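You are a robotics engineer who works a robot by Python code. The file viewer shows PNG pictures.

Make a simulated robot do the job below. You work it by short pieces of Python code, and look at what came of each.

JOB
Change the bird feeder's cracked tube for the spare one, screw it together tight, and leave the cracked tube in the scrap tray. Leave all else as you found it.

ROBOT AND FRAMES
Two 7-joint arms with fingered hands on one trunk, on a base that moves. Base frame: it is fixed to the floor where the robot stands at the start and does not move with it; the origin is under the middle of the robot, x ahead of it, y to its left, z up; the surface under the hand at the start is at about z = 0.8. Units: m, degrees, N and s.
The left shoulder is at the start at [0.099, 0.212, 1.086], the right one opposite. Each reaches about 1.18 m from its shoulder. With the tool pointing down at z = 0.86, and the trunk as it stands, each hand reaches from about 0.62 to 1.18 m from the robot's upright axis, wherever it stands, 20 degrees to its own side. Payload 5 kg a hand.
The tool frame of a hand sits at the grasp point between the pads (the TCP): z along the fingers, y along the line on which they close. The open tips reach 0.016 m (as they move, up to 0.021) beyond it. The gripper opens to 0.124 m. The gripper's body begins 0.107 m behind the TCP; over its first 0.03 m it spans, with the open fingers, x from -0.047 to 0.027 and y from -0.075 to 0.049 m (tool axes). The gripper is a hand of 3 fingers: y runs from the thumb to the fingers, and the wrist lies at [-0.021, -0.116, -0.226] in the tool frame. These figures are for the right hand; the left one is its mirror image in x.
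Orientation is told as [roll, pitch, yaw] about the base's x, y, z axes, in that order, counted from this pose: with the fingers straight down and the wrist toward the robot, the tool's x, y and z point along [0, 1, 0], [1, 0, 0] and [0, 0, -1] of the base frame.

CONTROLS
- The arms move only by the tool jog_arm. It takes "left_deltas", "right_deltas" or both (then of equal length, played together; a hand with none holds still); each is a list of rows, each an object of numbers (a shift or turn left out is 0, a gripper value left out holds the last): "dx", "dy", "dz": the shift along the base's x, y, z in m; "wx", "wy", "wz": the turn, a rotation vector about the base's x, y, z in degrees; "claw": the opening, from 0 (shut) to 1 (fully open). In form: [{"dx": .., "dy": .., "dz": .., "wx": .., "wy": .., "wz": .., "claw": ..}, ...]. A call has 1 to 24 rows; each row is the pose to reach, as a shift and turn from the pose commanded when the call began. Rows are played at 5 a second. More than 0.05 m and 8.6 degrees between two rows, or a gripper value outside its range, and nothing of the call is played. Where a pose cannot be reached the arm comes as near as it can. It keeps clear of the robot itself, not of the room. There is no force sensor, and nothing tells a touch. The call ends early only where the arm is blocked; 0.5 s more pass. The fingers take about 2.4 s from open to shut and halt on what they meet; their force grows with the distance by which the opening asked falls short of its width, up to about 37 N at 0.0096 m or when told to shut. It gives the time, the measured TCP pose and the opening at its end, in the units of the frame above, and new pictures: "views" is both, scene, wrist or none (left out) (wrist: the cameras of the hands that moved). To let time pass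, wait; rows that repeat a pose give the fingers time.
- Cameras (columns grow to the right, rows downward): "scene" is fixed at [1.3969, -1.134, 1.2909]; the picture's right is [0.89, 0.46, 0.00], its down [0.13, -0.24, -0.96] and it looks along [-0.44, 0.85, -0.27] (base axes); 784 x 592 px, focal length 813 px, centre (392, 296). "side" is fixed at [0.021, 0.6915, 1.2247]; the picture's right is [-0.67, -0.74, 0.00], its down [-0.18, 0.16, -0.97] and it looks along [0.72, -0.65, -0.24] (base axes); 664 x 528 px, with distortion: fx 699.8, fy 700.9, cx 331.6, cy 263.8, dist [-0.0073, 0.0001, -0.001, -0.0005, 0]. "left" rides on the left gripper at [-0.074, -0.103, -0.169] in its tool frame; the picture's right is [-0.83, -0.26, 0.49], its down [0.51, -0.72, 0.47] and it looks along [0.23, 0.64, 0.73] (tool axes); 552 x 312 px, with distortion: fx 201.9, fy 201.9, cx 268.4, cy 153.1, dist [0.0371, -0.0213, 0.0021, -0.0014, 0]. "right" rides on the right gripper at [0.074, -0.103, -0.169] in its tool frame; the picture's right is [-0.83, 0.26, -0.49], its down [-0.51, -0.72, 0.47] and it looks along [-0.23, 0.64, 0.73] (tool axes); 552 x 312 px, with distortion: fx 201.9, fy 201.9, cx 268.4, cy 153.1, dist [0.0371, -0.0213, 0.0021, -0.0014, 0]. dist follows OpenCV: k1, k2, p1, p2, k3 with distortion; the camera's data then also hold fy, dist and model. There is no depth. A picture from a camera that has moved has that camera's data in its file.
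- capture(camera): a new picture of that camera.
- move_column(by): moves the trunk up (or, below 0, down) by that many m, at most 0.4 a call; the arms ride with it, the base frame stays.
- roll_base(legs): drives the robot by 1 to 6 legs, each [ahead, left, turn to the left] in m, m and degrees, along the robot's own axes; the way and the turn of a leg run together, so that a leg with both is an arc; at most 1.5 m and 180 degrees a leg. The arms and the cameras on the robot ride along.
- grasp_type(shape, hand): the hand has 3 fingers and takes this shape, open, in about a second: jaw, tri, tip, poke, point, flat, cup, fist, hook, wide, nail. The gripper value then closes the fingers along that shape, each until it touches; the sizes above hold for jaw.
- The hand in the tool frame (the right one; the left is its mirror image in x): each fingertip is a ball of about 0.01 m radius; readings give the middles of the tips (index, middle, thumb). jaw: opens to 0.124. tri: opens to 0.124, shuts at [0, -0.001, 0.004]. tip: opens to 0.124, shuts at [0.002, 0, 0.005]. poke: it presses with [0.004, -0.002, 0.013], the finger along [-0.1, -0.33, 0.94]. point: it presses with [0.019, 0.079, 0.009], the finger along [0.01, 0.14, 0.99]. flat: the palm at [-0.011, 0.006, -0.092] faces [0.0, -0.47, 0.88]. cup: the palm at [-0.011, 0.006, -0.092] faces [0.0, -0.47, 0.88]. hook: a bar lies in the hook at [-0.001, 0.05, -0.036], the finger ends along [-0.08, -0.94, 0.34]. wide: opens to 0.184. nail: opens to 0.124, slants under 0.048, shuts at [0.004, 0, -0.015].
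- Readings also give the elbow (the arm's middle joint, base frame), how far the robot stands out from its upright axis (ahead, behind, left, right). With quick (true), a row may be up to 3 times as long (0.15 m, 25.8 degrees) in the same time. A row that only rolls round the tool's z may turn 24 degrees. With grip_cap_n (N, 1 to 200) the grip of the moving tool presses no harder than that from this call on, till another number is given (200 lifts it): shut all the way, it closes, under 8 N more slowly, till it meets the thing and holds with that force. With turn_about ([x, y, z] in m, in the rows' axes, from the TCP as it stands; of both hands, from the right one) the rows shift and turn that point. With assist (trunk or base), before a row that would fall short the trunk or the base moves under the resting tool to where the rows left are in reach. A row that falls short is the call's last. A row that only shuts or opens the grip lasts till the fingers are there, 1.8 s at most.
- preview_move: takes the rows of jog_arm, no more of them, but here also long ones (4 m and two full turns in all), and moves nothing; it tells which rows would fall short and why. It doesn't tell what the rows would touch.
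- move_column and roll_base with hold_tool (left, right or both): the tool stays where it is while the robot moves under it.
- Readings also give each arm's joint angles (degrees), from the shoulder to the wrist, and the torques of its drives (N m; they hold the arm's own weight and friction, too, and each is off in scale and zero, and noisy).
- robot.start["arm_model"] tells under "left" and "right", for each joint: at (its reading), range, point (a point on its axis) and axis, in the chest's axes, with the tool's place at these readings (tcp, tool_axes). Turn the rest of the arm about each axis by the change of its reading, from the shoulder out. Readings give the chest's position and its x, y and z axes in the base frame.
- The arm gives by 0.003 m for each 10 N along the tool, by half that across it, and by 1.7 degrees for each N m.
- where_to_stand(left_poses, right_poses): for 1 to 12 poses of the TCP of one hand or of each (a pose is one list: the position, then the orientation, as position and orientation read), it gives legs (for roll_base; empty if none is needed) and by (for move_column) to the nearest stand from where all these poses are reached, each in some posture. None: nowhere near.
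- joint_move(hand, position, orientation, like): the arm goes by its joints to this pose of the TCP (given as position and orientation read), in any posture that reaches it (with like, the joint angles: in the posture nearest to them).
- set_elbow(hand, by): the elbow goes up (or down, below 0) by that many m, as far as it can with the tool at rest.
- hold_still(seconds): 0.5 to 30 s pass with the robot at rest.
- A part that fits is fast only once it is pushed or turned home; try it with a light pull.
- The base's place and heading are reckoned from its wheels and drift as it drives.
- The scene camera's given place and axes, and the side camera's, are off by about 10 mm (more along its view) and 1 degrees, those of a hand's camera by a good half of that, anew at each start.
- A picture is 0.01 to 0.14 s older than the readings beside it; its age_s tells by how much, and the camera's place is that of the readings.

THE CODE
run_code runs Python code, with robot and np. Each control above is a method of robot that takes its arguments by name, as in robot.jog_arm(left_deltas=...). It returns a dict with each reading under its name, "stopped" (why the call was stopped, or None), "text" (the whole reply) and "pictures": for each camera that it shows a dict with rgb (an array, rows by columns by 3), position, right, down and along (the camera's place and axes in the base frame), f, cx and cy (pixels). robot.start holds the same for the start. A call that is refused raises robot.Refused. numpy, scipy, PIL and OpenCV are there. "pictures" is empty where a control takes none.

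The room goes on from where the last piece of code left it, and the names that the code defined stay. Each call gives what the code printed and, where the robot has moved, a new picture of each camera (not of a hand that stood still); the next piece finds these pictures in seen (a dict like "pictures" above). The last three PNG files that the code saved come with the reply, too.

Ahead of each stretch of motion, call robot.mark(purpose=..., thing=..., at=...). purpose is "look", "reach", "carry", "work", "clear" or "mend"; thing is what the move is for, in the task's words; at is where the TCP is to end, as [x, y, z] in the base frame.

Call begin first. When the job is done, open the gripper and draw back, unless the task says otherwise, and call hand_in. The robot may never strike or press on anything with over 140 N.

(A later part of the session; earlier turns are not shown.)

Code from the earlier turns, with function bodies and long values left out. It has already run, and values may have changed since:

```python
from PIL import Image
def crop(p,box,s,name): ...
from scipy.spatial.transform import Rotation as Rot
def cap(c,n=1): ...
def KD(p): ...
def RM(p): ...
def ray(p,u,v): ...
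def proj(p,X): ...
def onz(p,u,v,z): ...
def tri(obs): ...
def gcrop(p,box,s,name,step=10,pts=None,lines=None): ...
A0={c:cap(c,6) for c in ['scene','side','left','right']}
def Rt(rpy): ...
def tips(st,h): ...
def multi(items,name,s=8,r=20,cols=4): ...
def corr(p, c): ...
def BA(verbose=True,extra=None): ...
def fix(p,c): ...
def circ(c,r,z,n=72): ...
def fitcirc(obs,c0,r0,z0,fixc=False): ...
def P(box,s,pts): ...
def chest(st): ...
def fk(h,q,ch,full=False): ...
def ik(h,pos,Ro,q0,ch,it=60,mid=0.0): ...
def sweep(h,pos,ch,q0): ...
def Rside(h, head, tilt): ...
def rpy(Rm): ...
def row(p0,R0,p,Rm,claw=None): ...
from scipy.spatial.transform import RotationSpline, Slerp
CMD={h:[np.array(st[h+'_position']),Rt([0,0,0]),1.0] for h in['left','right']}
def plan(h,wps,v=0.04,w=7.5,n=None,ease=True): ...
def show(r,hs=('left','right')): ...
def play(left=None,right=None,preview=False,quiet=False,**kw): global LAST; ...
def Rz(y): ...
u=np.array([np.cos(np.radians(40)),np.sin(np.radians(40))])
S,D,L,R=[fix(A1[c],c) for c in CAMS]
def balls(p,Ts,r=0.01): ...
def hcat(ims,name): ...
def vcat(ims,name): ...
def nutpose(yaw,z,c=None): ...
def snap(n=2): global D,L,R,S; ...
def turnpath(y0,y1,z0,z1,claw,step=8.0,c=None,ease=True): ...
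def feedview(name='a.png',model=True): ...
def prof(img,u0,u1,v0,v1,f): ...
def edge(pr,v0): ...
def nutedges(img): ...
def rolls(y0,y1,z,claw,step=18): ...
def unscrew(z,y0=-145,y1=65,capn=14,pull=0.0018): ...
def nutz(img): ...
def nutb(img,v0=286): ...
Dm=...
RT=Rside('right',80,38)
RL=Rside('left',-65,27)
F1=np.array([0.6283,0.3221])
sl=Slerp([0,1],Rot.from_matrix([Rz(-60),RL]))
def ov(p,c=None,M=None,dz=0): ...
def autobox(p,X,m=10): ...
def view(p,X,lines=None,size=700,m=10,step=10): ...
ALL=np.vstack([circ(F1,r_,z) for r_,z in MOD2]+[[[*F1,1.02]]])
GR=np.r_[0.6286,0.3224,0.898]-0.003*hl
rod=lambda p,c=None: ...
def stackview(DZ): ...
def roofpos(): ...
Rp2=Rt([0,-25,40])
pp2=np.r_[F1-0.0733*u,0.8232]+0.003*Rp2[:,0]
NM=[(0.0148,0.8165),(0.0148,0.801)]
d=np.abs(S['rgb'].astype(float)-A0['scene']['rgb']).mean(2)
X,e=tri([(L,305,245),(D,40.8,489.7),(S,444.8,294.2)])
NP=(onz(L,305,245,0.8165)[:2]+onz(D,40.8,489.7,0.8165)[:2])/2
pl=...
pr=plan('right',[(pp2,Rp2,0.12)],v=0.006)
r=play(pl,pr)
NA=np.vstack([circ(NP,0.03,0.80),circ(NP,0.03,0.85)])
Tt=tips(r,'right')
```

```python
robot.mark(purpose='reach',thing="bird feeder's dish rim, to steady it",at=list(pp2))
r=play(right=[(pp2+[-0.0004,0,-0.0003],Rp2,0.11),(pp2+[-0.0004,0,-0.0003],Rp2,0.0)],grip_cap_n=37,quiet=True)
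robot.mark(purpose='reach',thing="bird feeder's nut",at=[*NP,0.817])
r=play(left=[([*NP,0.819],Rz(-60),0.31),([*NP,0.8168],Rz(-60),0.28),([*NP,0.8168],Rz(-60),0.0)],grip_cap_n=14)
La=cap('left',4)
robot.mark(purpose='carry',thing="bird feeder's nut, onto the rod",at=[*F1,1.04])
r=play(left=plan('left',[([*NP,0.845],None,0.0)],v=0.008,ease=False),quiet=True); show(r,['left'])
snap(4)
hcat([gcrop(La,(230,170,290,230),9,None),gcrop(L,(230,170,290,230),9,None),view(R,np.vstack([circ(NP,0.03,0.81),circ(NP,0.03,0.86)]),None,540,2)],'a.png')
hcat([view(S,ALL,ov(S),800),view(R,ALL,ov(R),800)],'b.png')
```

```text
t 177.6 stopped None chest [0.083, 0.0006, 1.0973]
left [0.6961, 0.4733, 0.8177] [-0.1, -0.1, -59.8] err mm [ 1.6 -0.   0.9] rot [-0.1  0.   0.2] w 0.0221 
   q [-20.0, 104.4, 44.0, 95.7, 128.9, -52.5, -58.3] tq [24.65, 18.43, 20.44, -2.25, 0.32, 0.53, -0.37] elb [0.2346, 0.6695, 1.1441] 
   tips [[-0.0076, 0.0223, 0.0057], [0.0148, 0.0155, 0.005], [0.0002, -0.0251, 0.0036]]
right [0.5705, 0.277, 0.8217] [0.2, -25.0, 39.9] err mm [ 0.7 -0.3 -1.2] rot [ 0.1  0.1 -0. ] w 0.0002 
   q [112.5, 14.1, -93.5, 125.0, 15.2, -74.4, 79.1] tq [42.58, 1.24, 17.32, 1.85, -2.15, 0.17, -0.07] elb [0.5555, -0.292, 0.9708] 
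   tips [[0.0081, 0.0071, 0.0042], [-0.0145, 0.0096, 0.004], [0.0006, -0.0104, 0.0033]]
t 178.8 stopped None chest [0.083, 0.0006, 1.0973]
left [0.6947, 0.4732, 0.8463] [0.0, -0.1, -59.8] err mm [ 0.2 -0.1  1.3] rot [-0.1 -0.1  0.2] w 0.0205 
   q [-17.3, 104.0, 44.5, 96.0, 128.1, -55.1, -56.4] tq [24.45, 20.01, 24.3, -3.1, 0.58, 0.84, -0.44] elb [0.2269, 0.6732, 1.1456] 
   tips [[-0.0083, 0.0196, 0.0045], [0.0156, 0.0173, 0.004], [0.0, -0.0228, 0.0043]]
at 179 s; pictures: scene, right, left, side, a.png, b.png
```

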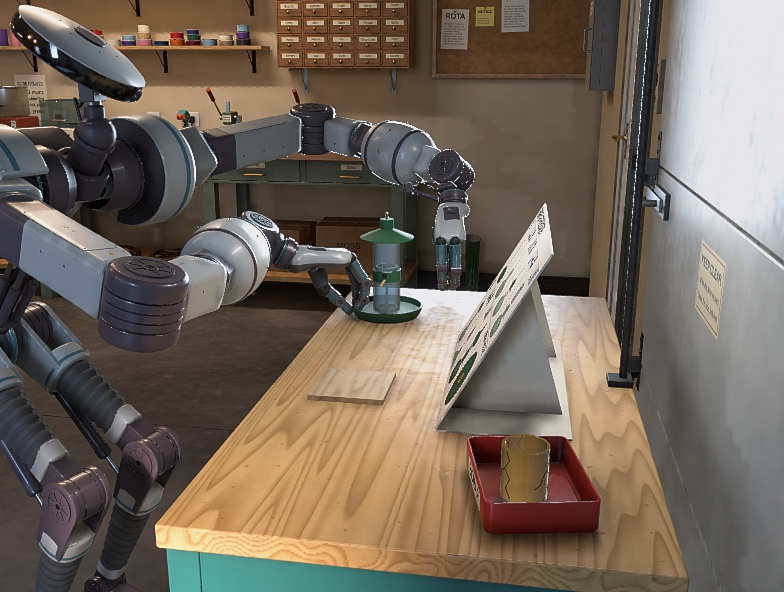

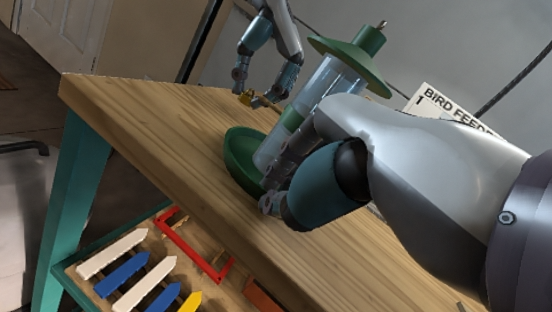

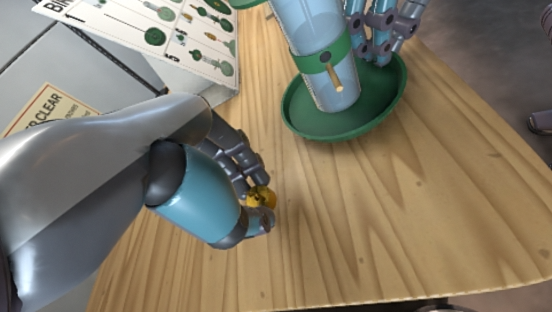

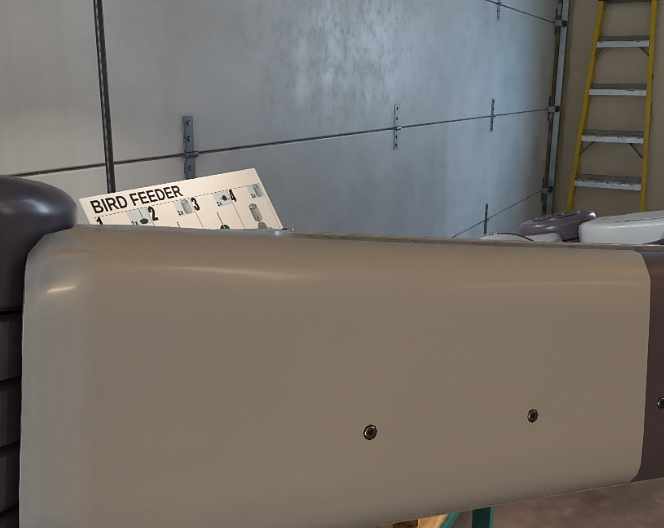

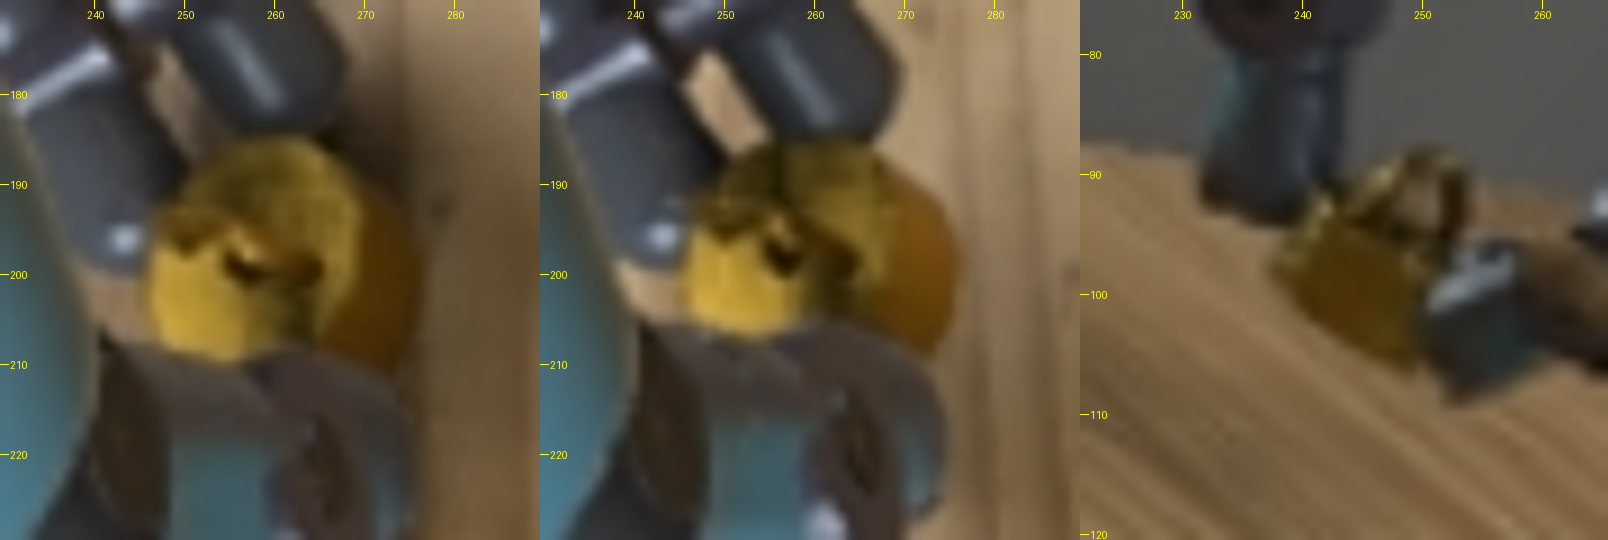

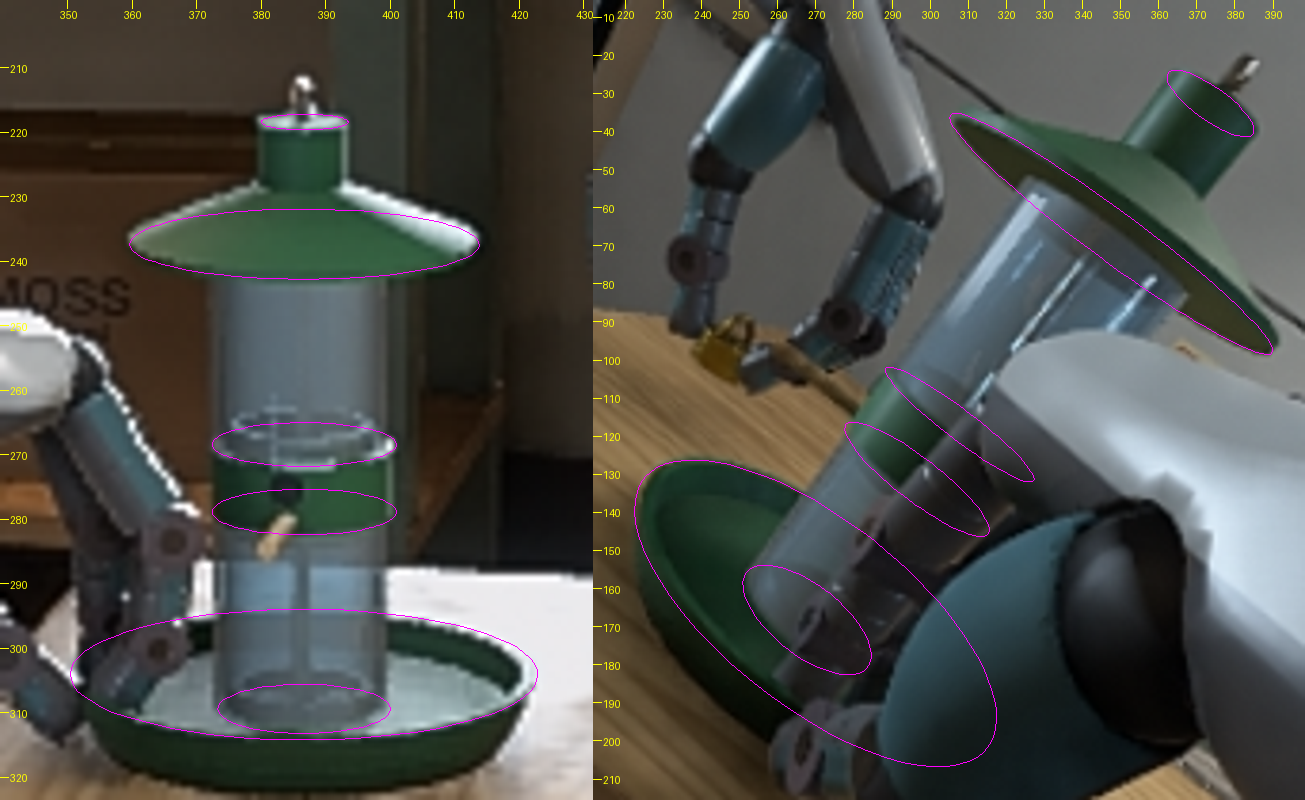

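```python
pl=plan('left',[([0.695,0.47,0.97],Rz(-42),0.0),([0.672,0.41,1.055],Rz(5),0.0),([*F1,1.058],Rz(52),0.0),([*F1,1.040],Rz(65),0.0)],v=0.03)
r=play(left=pl)
snap(8)
NM2=[(0.0148,1.0388),(0.0148,1.0233)]; NA=np.vstack([circ(F1,0.02,0.995),circ(F1,0.02,1.055)])
hcat([view(D,NA,ov(D,F1,NM2)+rod(D),700,3,5),view(S,NA,ov(S,F1,NM2)+rod(S),700,3,5)],'a.png')
hcat([gcrop(R,(350,0,430,50),10,None,lines=ov(R,F1,NM2)+rod(R)),gcrop(L,(230,170,300,230),9,None,lines=ov(L,F1,NM2)+rod(L))],'b.png')
hcat([view(D,NA,None,700,3,5),view(S,NA,None,700,3,5)],'c.png')
```

```text
t 183.5 stopped None chest [0.0826, 0.0004, 1.0988]
left [0.6304, 0.3233, 1.0401] [-0.2, -0.1, 64.7] err mm [2.1 1.2 0.1] rot [ 0.  -0.2 -0.3] w 0.0204 
   q [4.1, 128.7, 45.3, 124.3, 88.7, -97.1, 122.3] tq [24.83, 15.62, 18.27, -9.39, -1.77, -0.19, -0.34] elb [0.2905, 0.5665, 1.3428] 
   tips [[-0.0077, 0.0201, 0.0046], [0.0156, 0.0173, 0.004], [0.0, -0.0228, 0.0043]]
right [0.5708, 0.2769, 0.8217] [0.2, -25.0, 39.9] err mm [ 1.  -0.4 -1.2] rot [ 0.1  0.1 -0. ] w 0.0002 
   q [112.4, 14.1, -93.6, 124.9, 15.1, -74.2, 79.1] tq [43.53, 1.19, 17.02, 2.39, -2.02, 0.31, 0.04] elb [0.5596, -0.2948, 0.9706] 
   tips [[0.0069, 0.0084, 0.0042], [-0.0145, 0.0096, 0.004], [0.0006, -0.0104, 0.0033]]
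at 184 s; pictures: scene, left, side, a.png, b.png, c.png
```

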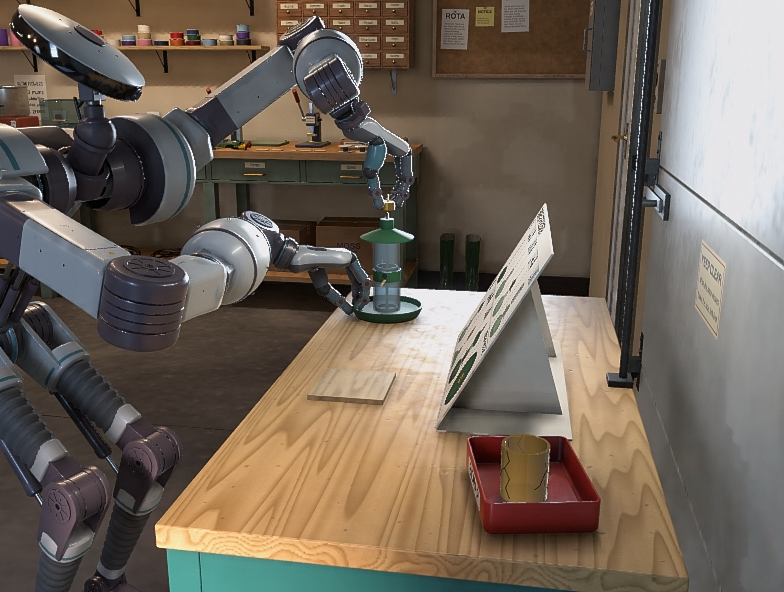

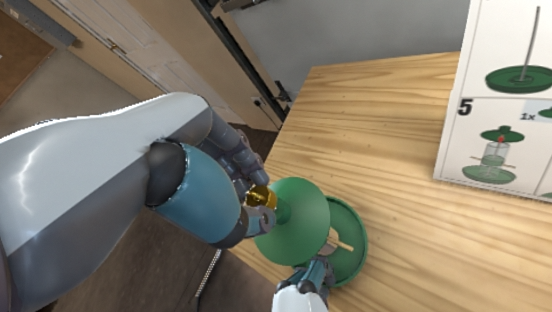

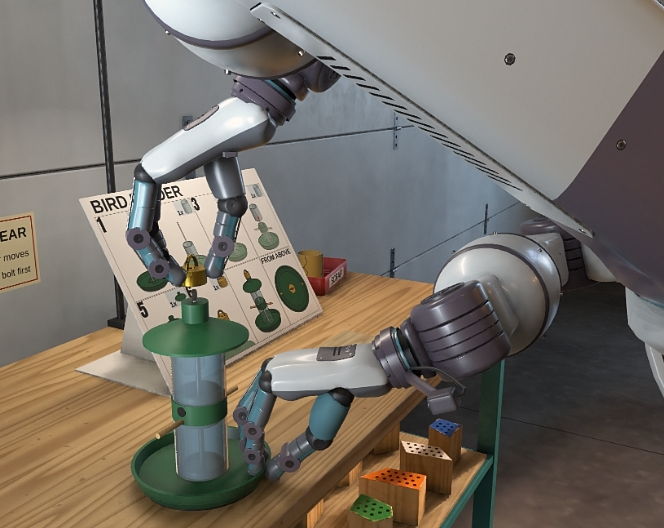

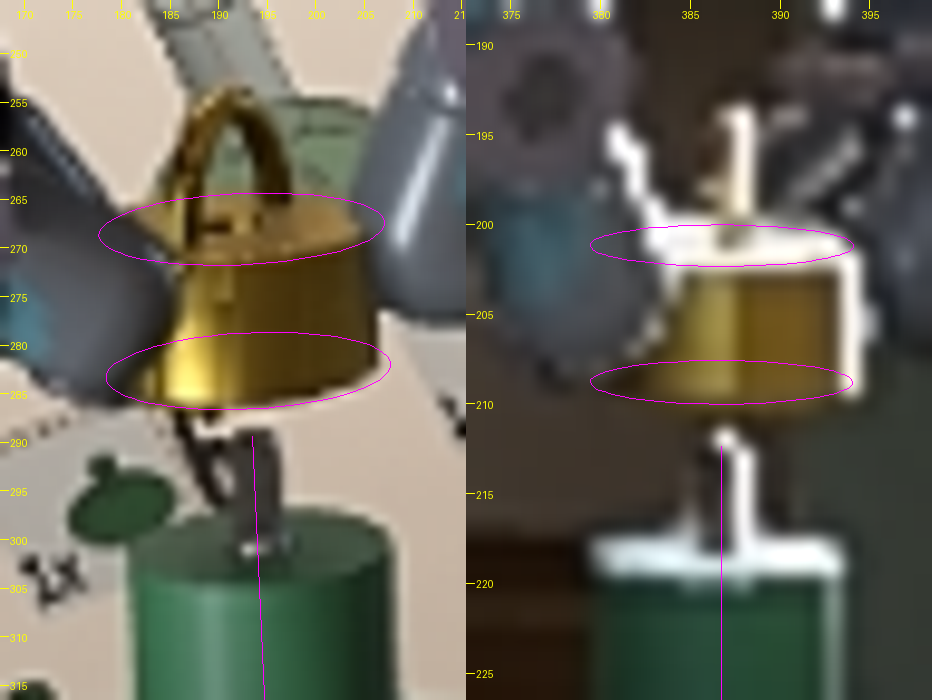

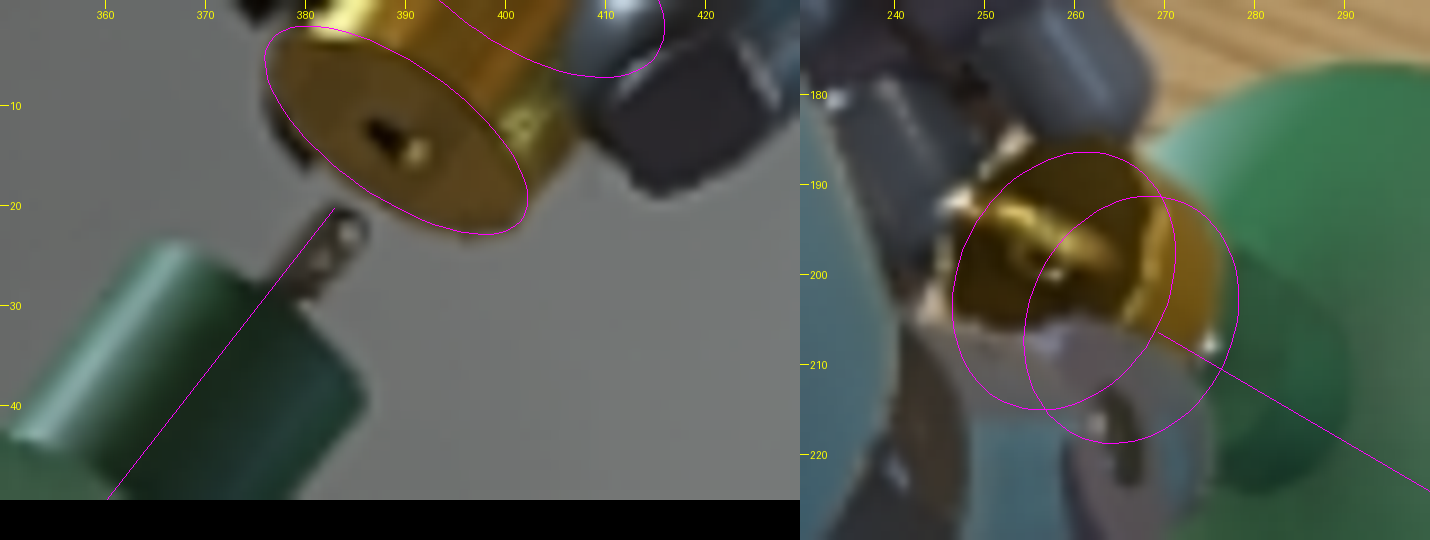

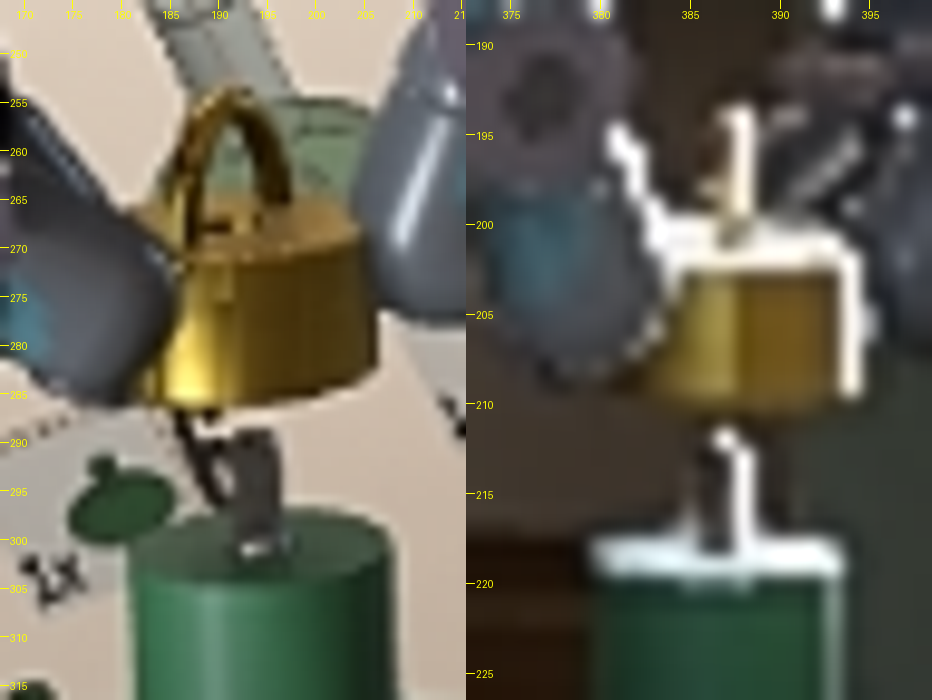

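```python
FN=F1+[-0.001,-0.0014]
r=play(left=[([*FN,z],Rz(65),0.0) for z in [1.0385,1.037,1.0355,1.034,1.032,1.030,1.028,1.026]],quiet=True); show(r,['left'])
snap(8)
def nutview(zb):
    NM2=[(0.0148,zb+0.0155),(0.0148,zb)]; NA=np.vstack([circ(F1,0.02,0.99),circ(F1,0.02,1.042)])
    hcat([view(D,NA,ov(D,F1,NM2),560,3,5),view(S,NA,ov(S,F1,NM2),560,3,5),gcrop(R,(355,0,415,55),9,None,lines=ov(R,F1,NM2))],'a.png')
nutview(1.0085); print(nutb(D['rgb']))
```

```text
t 185.4 stopped None chest [0.0827, 0.0006, 1.0988]
left [0.6275, 0.3199, 1.0258] [-0.1, -0.1, 64.7] err mm [ 0.2 -0.8 -0.2] rot [ 0.  -0.1 -0.3] w 0.0191 
   q [3.3, 128.9, 44.7, 125.2, 88.0, -96.3, 123.6] tq [25.09, 15.19, 18.85, -7.46, -1.49, -0.07, -0.17] elb [0.2939, 0.5696, 1.3399] 
   tips [[-0.0077, 0.0201, 0.0046], [0.0164, 0.0167, 0.0045], [0.0, -0.0228, 0.0043]]
299.26
at 185 s; pictures: scene, left, side, a.png
```

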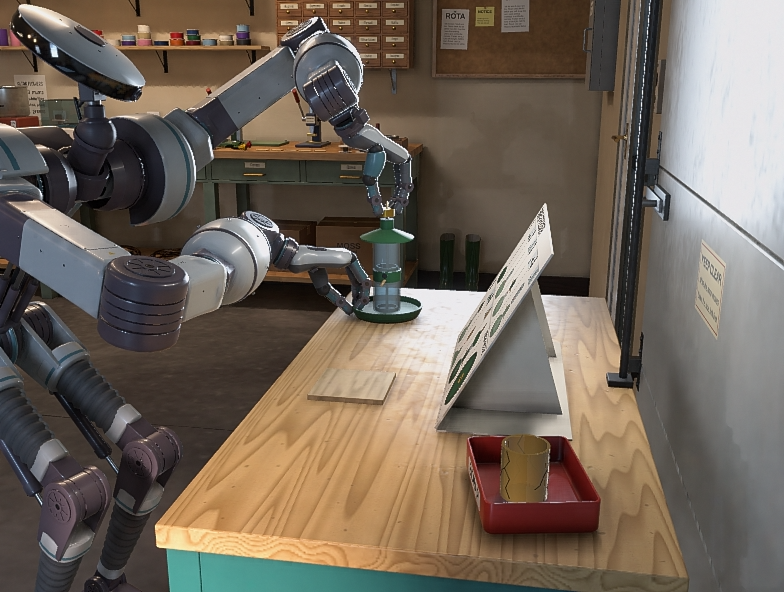

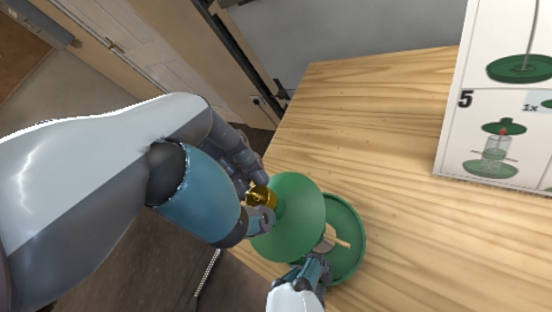

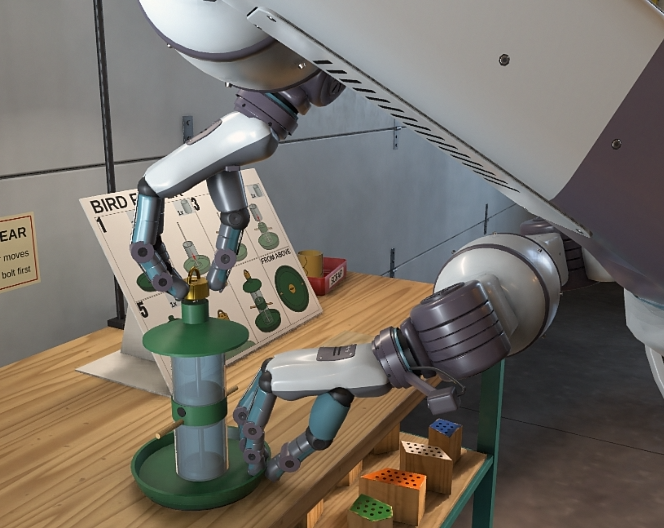

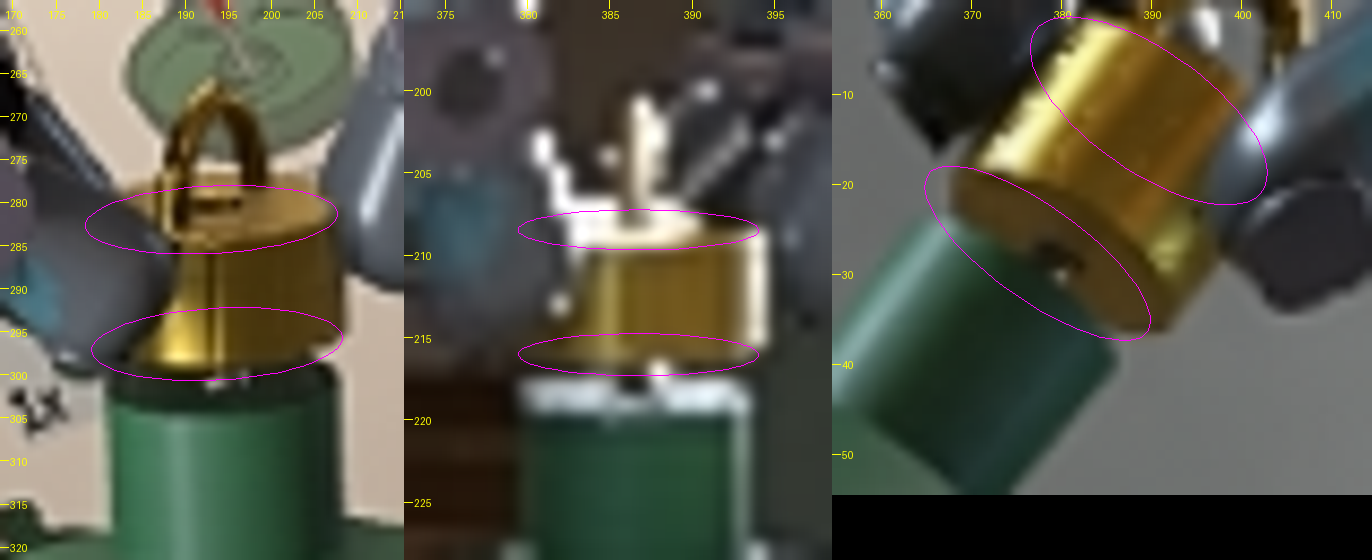

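```python
FN=F1+[-0.0003,-0.0003]
robot.mark(purpose='work',thing="screw the bird feeder's nut on",at=[*FN,1.02])
p=[([*FN,1.024],Rz(65),0.0),([*FN,1.0228],Rz(63),0.0),([*FN,1.022],Rz(57),0.0)]+rolls(57,-145,1.022,0.0,13)
r=play(left=p,grip_cap_n=16); 
snap(8); nutview(1.007); print(nutb(D['rgb']))
```

```text
t 189.9 stopped None chest [0.0825, -0.0005, 1.0994]
left [0.6291, 0.3223, 1.0233] [0.5, 0.1, -144.8] err mm [1.1 0.5 1.3] rot [-0.4 -0.4  0.2] w 0.0201 
   q [-18.9, 124.0, 61.1, 94.9, 143.8, -101.6, -107.4] tq [31.41, 13.77, 20.55, -5.58, 0.72, -0.43, -0.31] elb [0.3491, 0.5905, 1.2408] 
   tips [[-0.0088, 0.0197, 0.0041], [0.016, 0.0159, 0.0039], [-0.0012, -0.0215, 0.0029]]
right [0.5722, 0.2775, 0.8226] [0.1, -24.9, 39.8] err mm [ 2.4  0.2 -0.3] rot [ 0.   0.1 -0.2] w 0.0 
   q [112.3, 14.1, -93.7, 124.9, 14.9, -74.3, 79.2] tq [42.26, 0.69, 17.48, 2.19, -1.88, 0.86, -0.02] elb [0.5573, -0.2961, 0.9738] 
   tips [[0.0076, 0.0079, 0.0037], [-0.0148, 0.0094, 0.004], [-0.0001, -0.0082, 0.0032]]
303.7
at 190 s; pictures: scene, left, side, a.png
```

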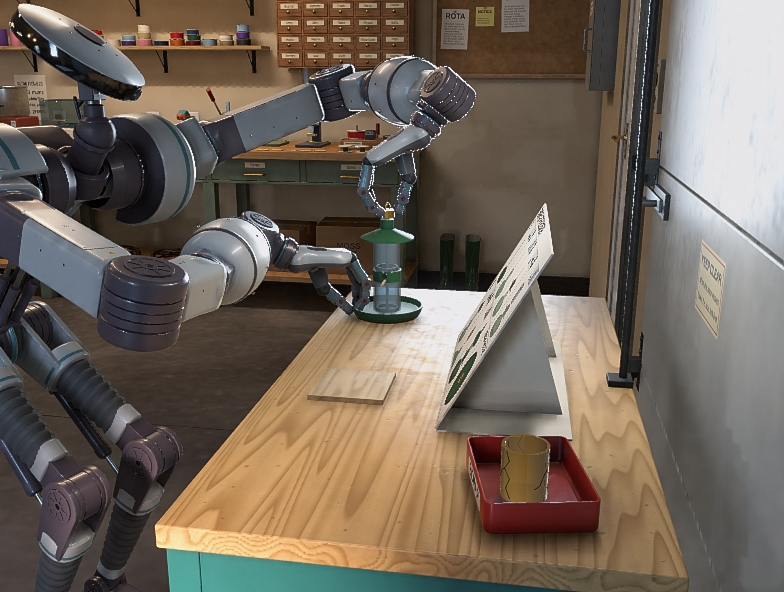

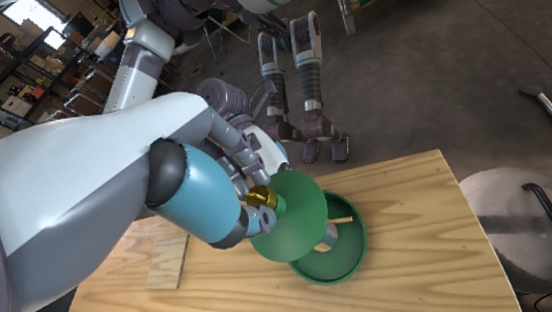

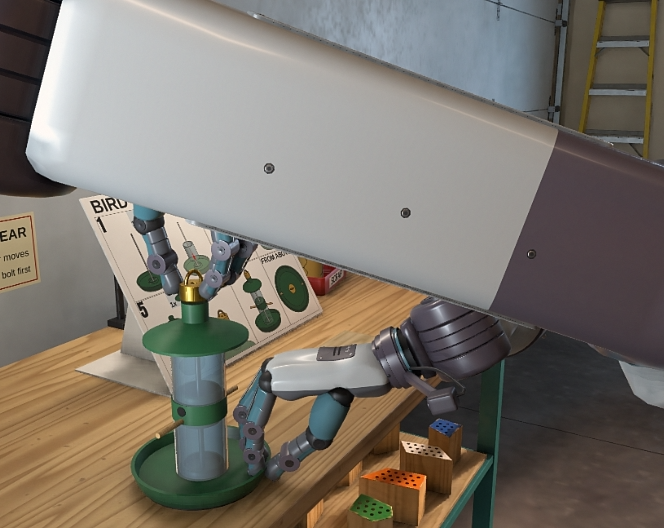

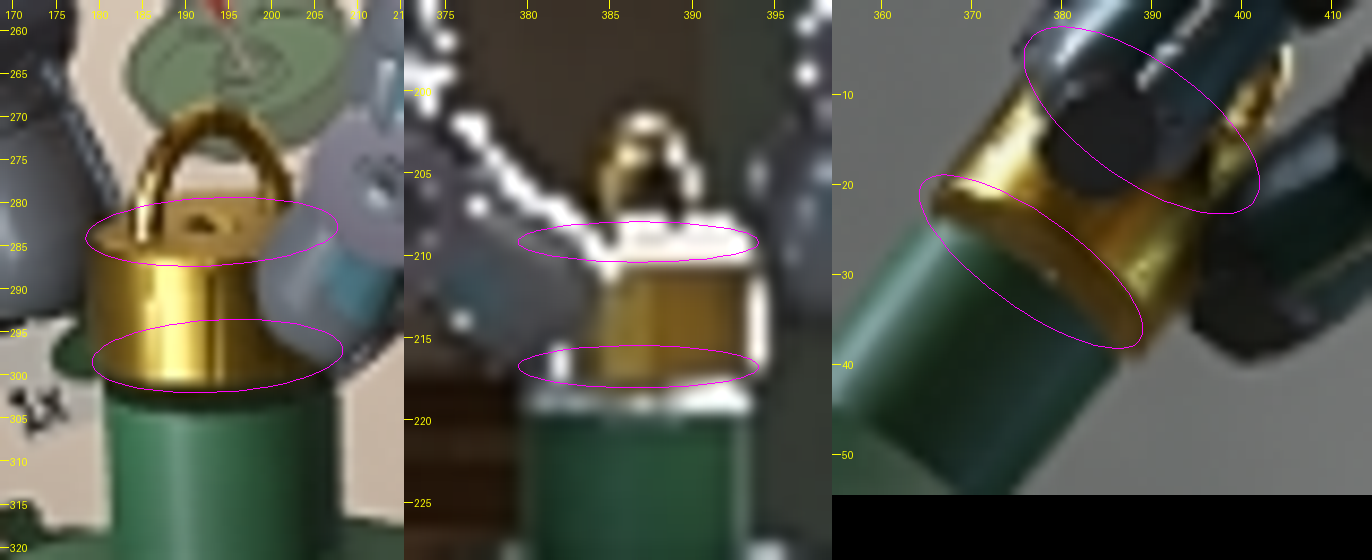

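```python
def nutb2(img,v0=289):
    a=img.astype(float)[v0:310,187:195]; pr=np.median(a[...,0]-a[...,2],axis=1); hi=np.median(pr[5:9]); m=hi*0.45
    i=7+np.argmax(pr[7:]<m); return round(v0+i-1+(pr[i-1]-m)/(pr[i-1]-pr[i]),2)
print('tight',nutb2(A0['side']['rgb']),'free',nutb2(Dm['rgb']),'now',nutb2(D['rgb']))
def windback(z,y0=65):
    ycur=rpy(CMD['left'][1])[2]
    p=[(CMD['left'][0],CMD['left'][1],0.35),(*nutpose(ycur+5,z,FN),0.35)]+rolls(ycur+5,y0,z,0.35,21)
    r=play(left=p,quiet=True); return cap('side',5)
def screw(z,y0=65,y1=-145,capn=16,push=0.0015,step=15):
    p=[(*nutpose(y0,z,FN),0.0),(*nutpose(y0-6,z-push,FN),0.0)]+rolls(y0-6,y1,z-push,0.0,step)
    r=play(left=p,quiet=True,grip_cap_n=capn)
    print('t',r['time_s'],'grip',r['left_grip_width'],r['left_position'],r['left_orientation'],r['left_joint torques'])
    return cap('side',5)
ims=[]; zg=1.0205
for k in range(2):
    Da=windback(zg); Db=screw(zg); print('nut bottom',nutb2(Da['rgb']),nutb2(Db['rgb']))
    ims+=[gcrop(Da,(175,260,212,315),9,None,5),gcrop(Db,(175,260,212,315),9,None,5)]; zg-=0.0005
hcat(ims,'b.png')
```

```text
tight 305.13 free 301.33 now 301.63
t 198.9 grip 0.0208 [0.6296, 0.3215, 1.0189] [0.4, 0.2, -145.0] [32.37, 13.51, 21.06, -4.06, 1.15, -0.79, -0.19]
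nut bottom 301.45 302.13
t 207.9 grip 0.0208 [0.6283, 0.32, 1.0194] [0.1, -0.3, -145.1] [31.07, 13.49, 21.24, -4.26, 0.49, -0.37, -0.38]
nut bottom 302.09 302.85
at 208 s; pictures: scene, left, side, b.png
```

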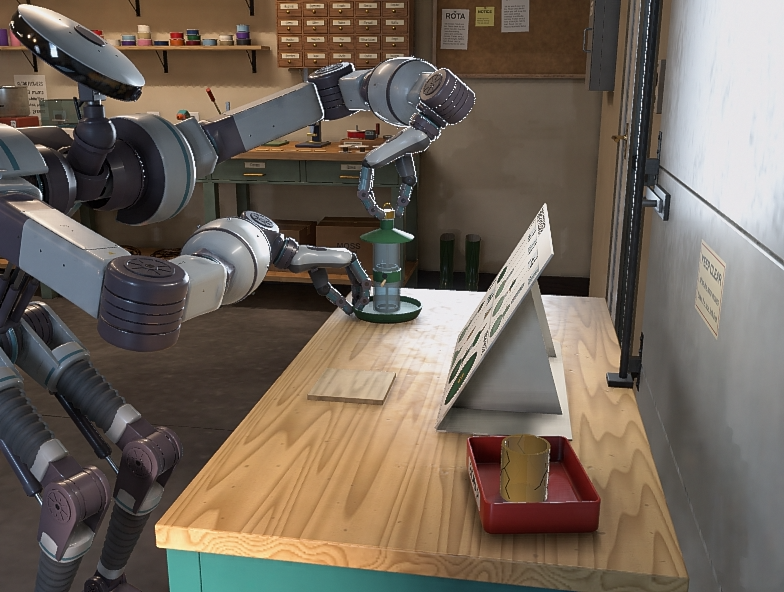

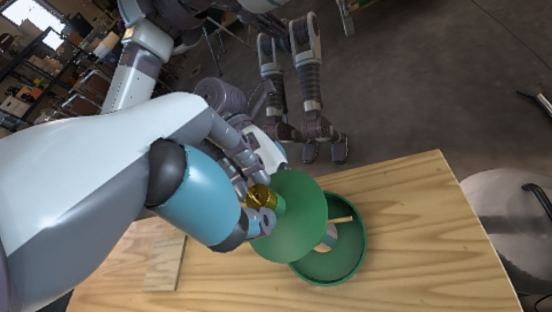

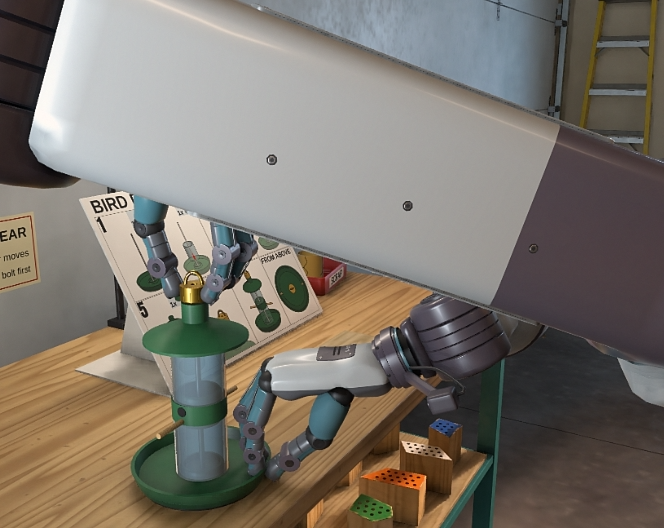

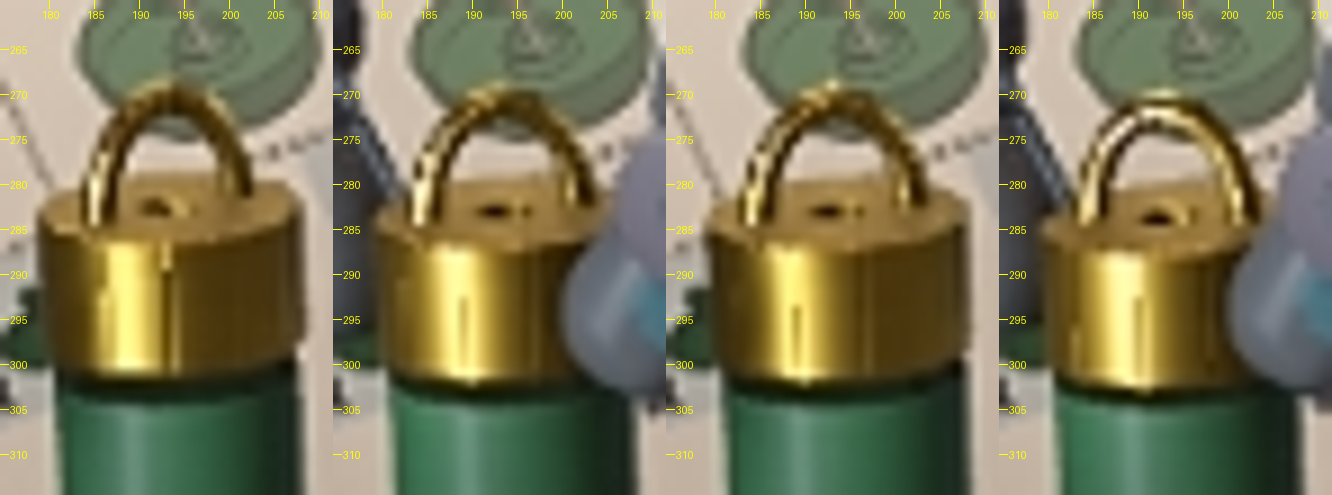

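```python
ims=[]; zg=1.0192
for k in range(2):
    Da=windback(zg); Db=screw(zg,push=0.001); print('nut bottom',nutb2(Da['rgb']),nutb2(Db['rgb']))
    ims+=[gcrop(Da,(175,260,212,315),9,None,5),gcrop(Db,(175,260,212,315),9,None,5)]; zg-=0.0006
hcat(ims,'b.png')
snap(3); feedview()
```

```text
t 217.2 grip 0.0207 [0.6282, 0.3214, 1.0186] [0.4, 0.0, -145.1] [29.84, 12.36, 19.72, -5.18, 0.14, -0.03, -0.42]
nut bottom 302.71 303.41
t 226.3 grip 0.0215 [0.6282, 0.3207, 1.0181] [0.4, -0.5, -145.0] [32.04, 13.9, 21.42, -6.82, 0.43, 0.27, -0.49]
nut bottom 303.27 303.76
at 226 s; pictures: scene, side, b.png, a.png
```

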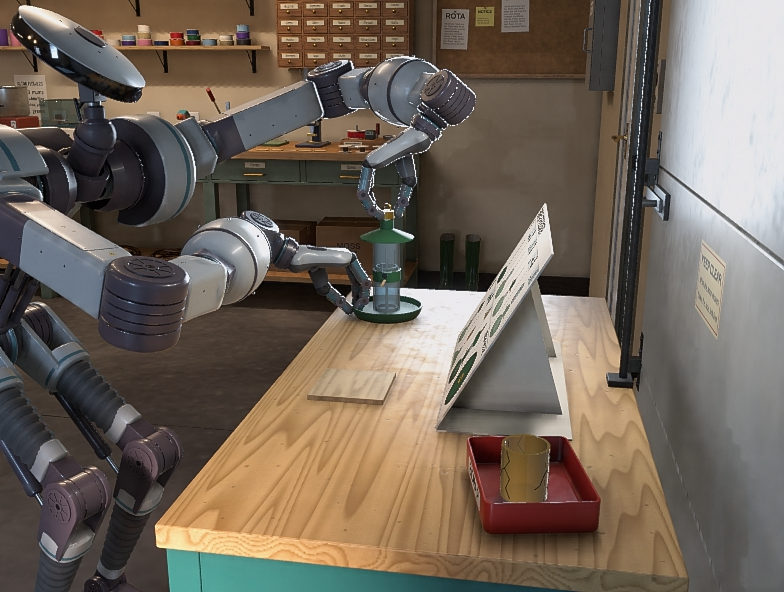

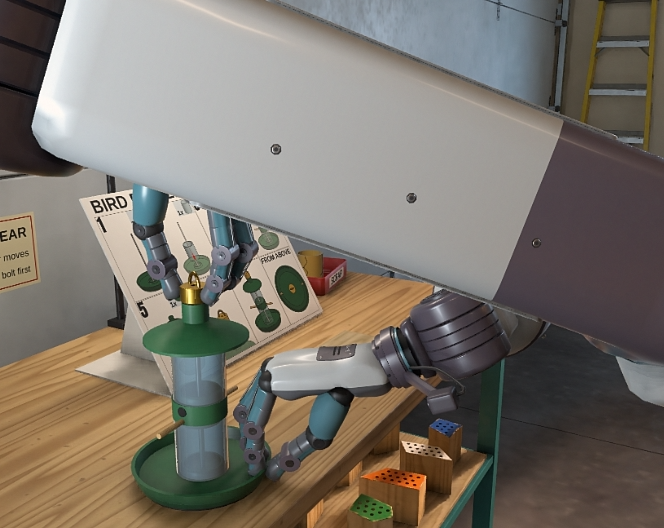

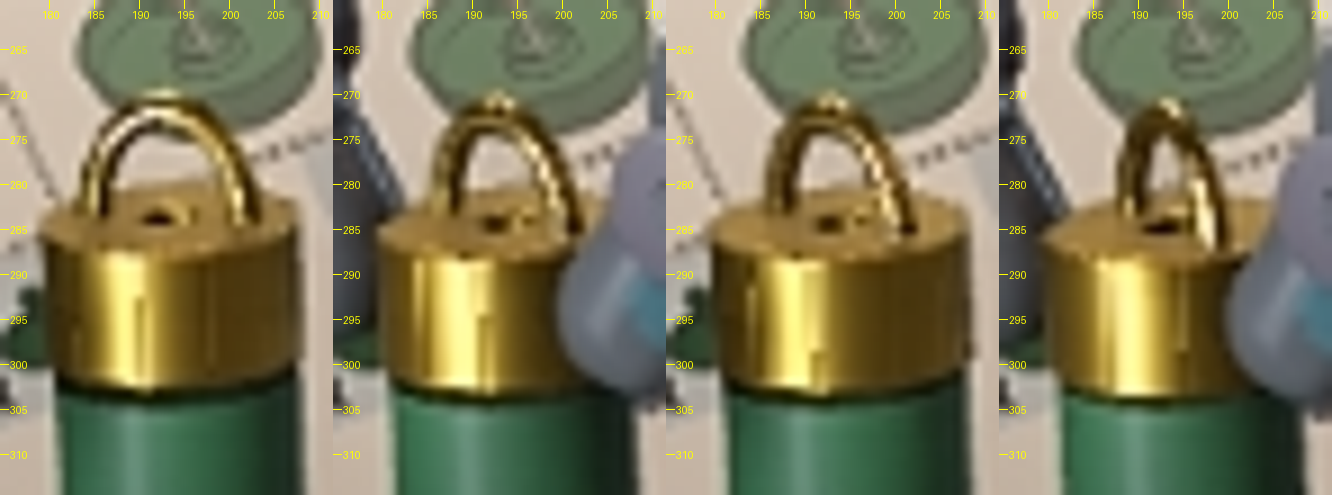

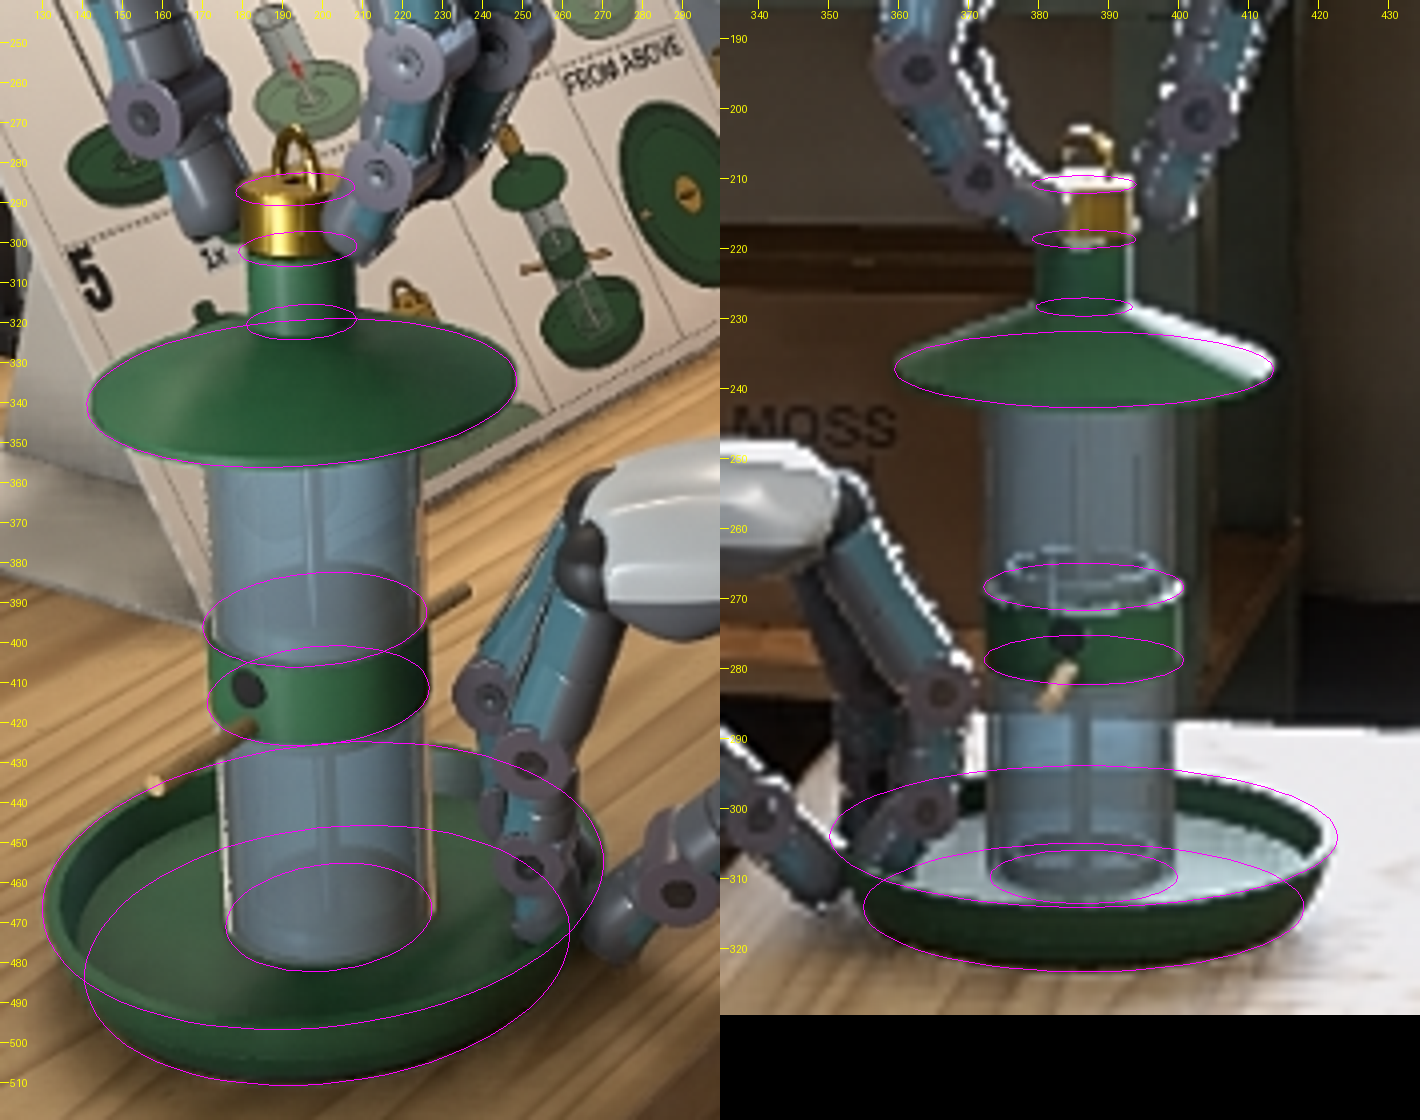

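```python
ims=[]
Da=windback(1.018); Db=screw(1.018,push=0.001); print('nut bottom',nutb2(Da['rgb']),nutb2(Db['rgb']))
ims+=[gcrop(Da,(175,260,212,315),9,None,5),gcrop(Db,(175,260,212,315),9,None,5)]
Da=windback(1.0175); Db=screw(1.0175,y1=-105,push=0.0007,capn=24,step=13); print('nut bottom',nutb2(Da['rgb']),nutb2(Db['rgb']))
ims+=[gcrop(Da,(175,260,212,315),9,None,5),gcrop(Db,(175,260,212,315),9,None,5)]
hcat(ims,'b.png')
snap(4); feedview(); Lt0=L
gcrop(L,(230,170,290,230),10,'c.png')
```

```text
t 235.2 grip 0.0194 [0.6273, 0.3214, 1.0172] [0.5, 0.1, -145.1] [31.28, 15.19, 21.32, -6.86, 0.06, 0.35, -0.48]
nut bottom 303.64 304.2
t 244.0 grip 0.0188 [0.629, 0.321, 1.0168] [0.1, -0.3, -105.3] [26.21, 16.28, 21.54, -4.43, 1.2, -0.29, -0.21]
nut bottom 304.19 304.41
at 244 s; pictures: scene, left, side, b.png, a.png, c.png
```

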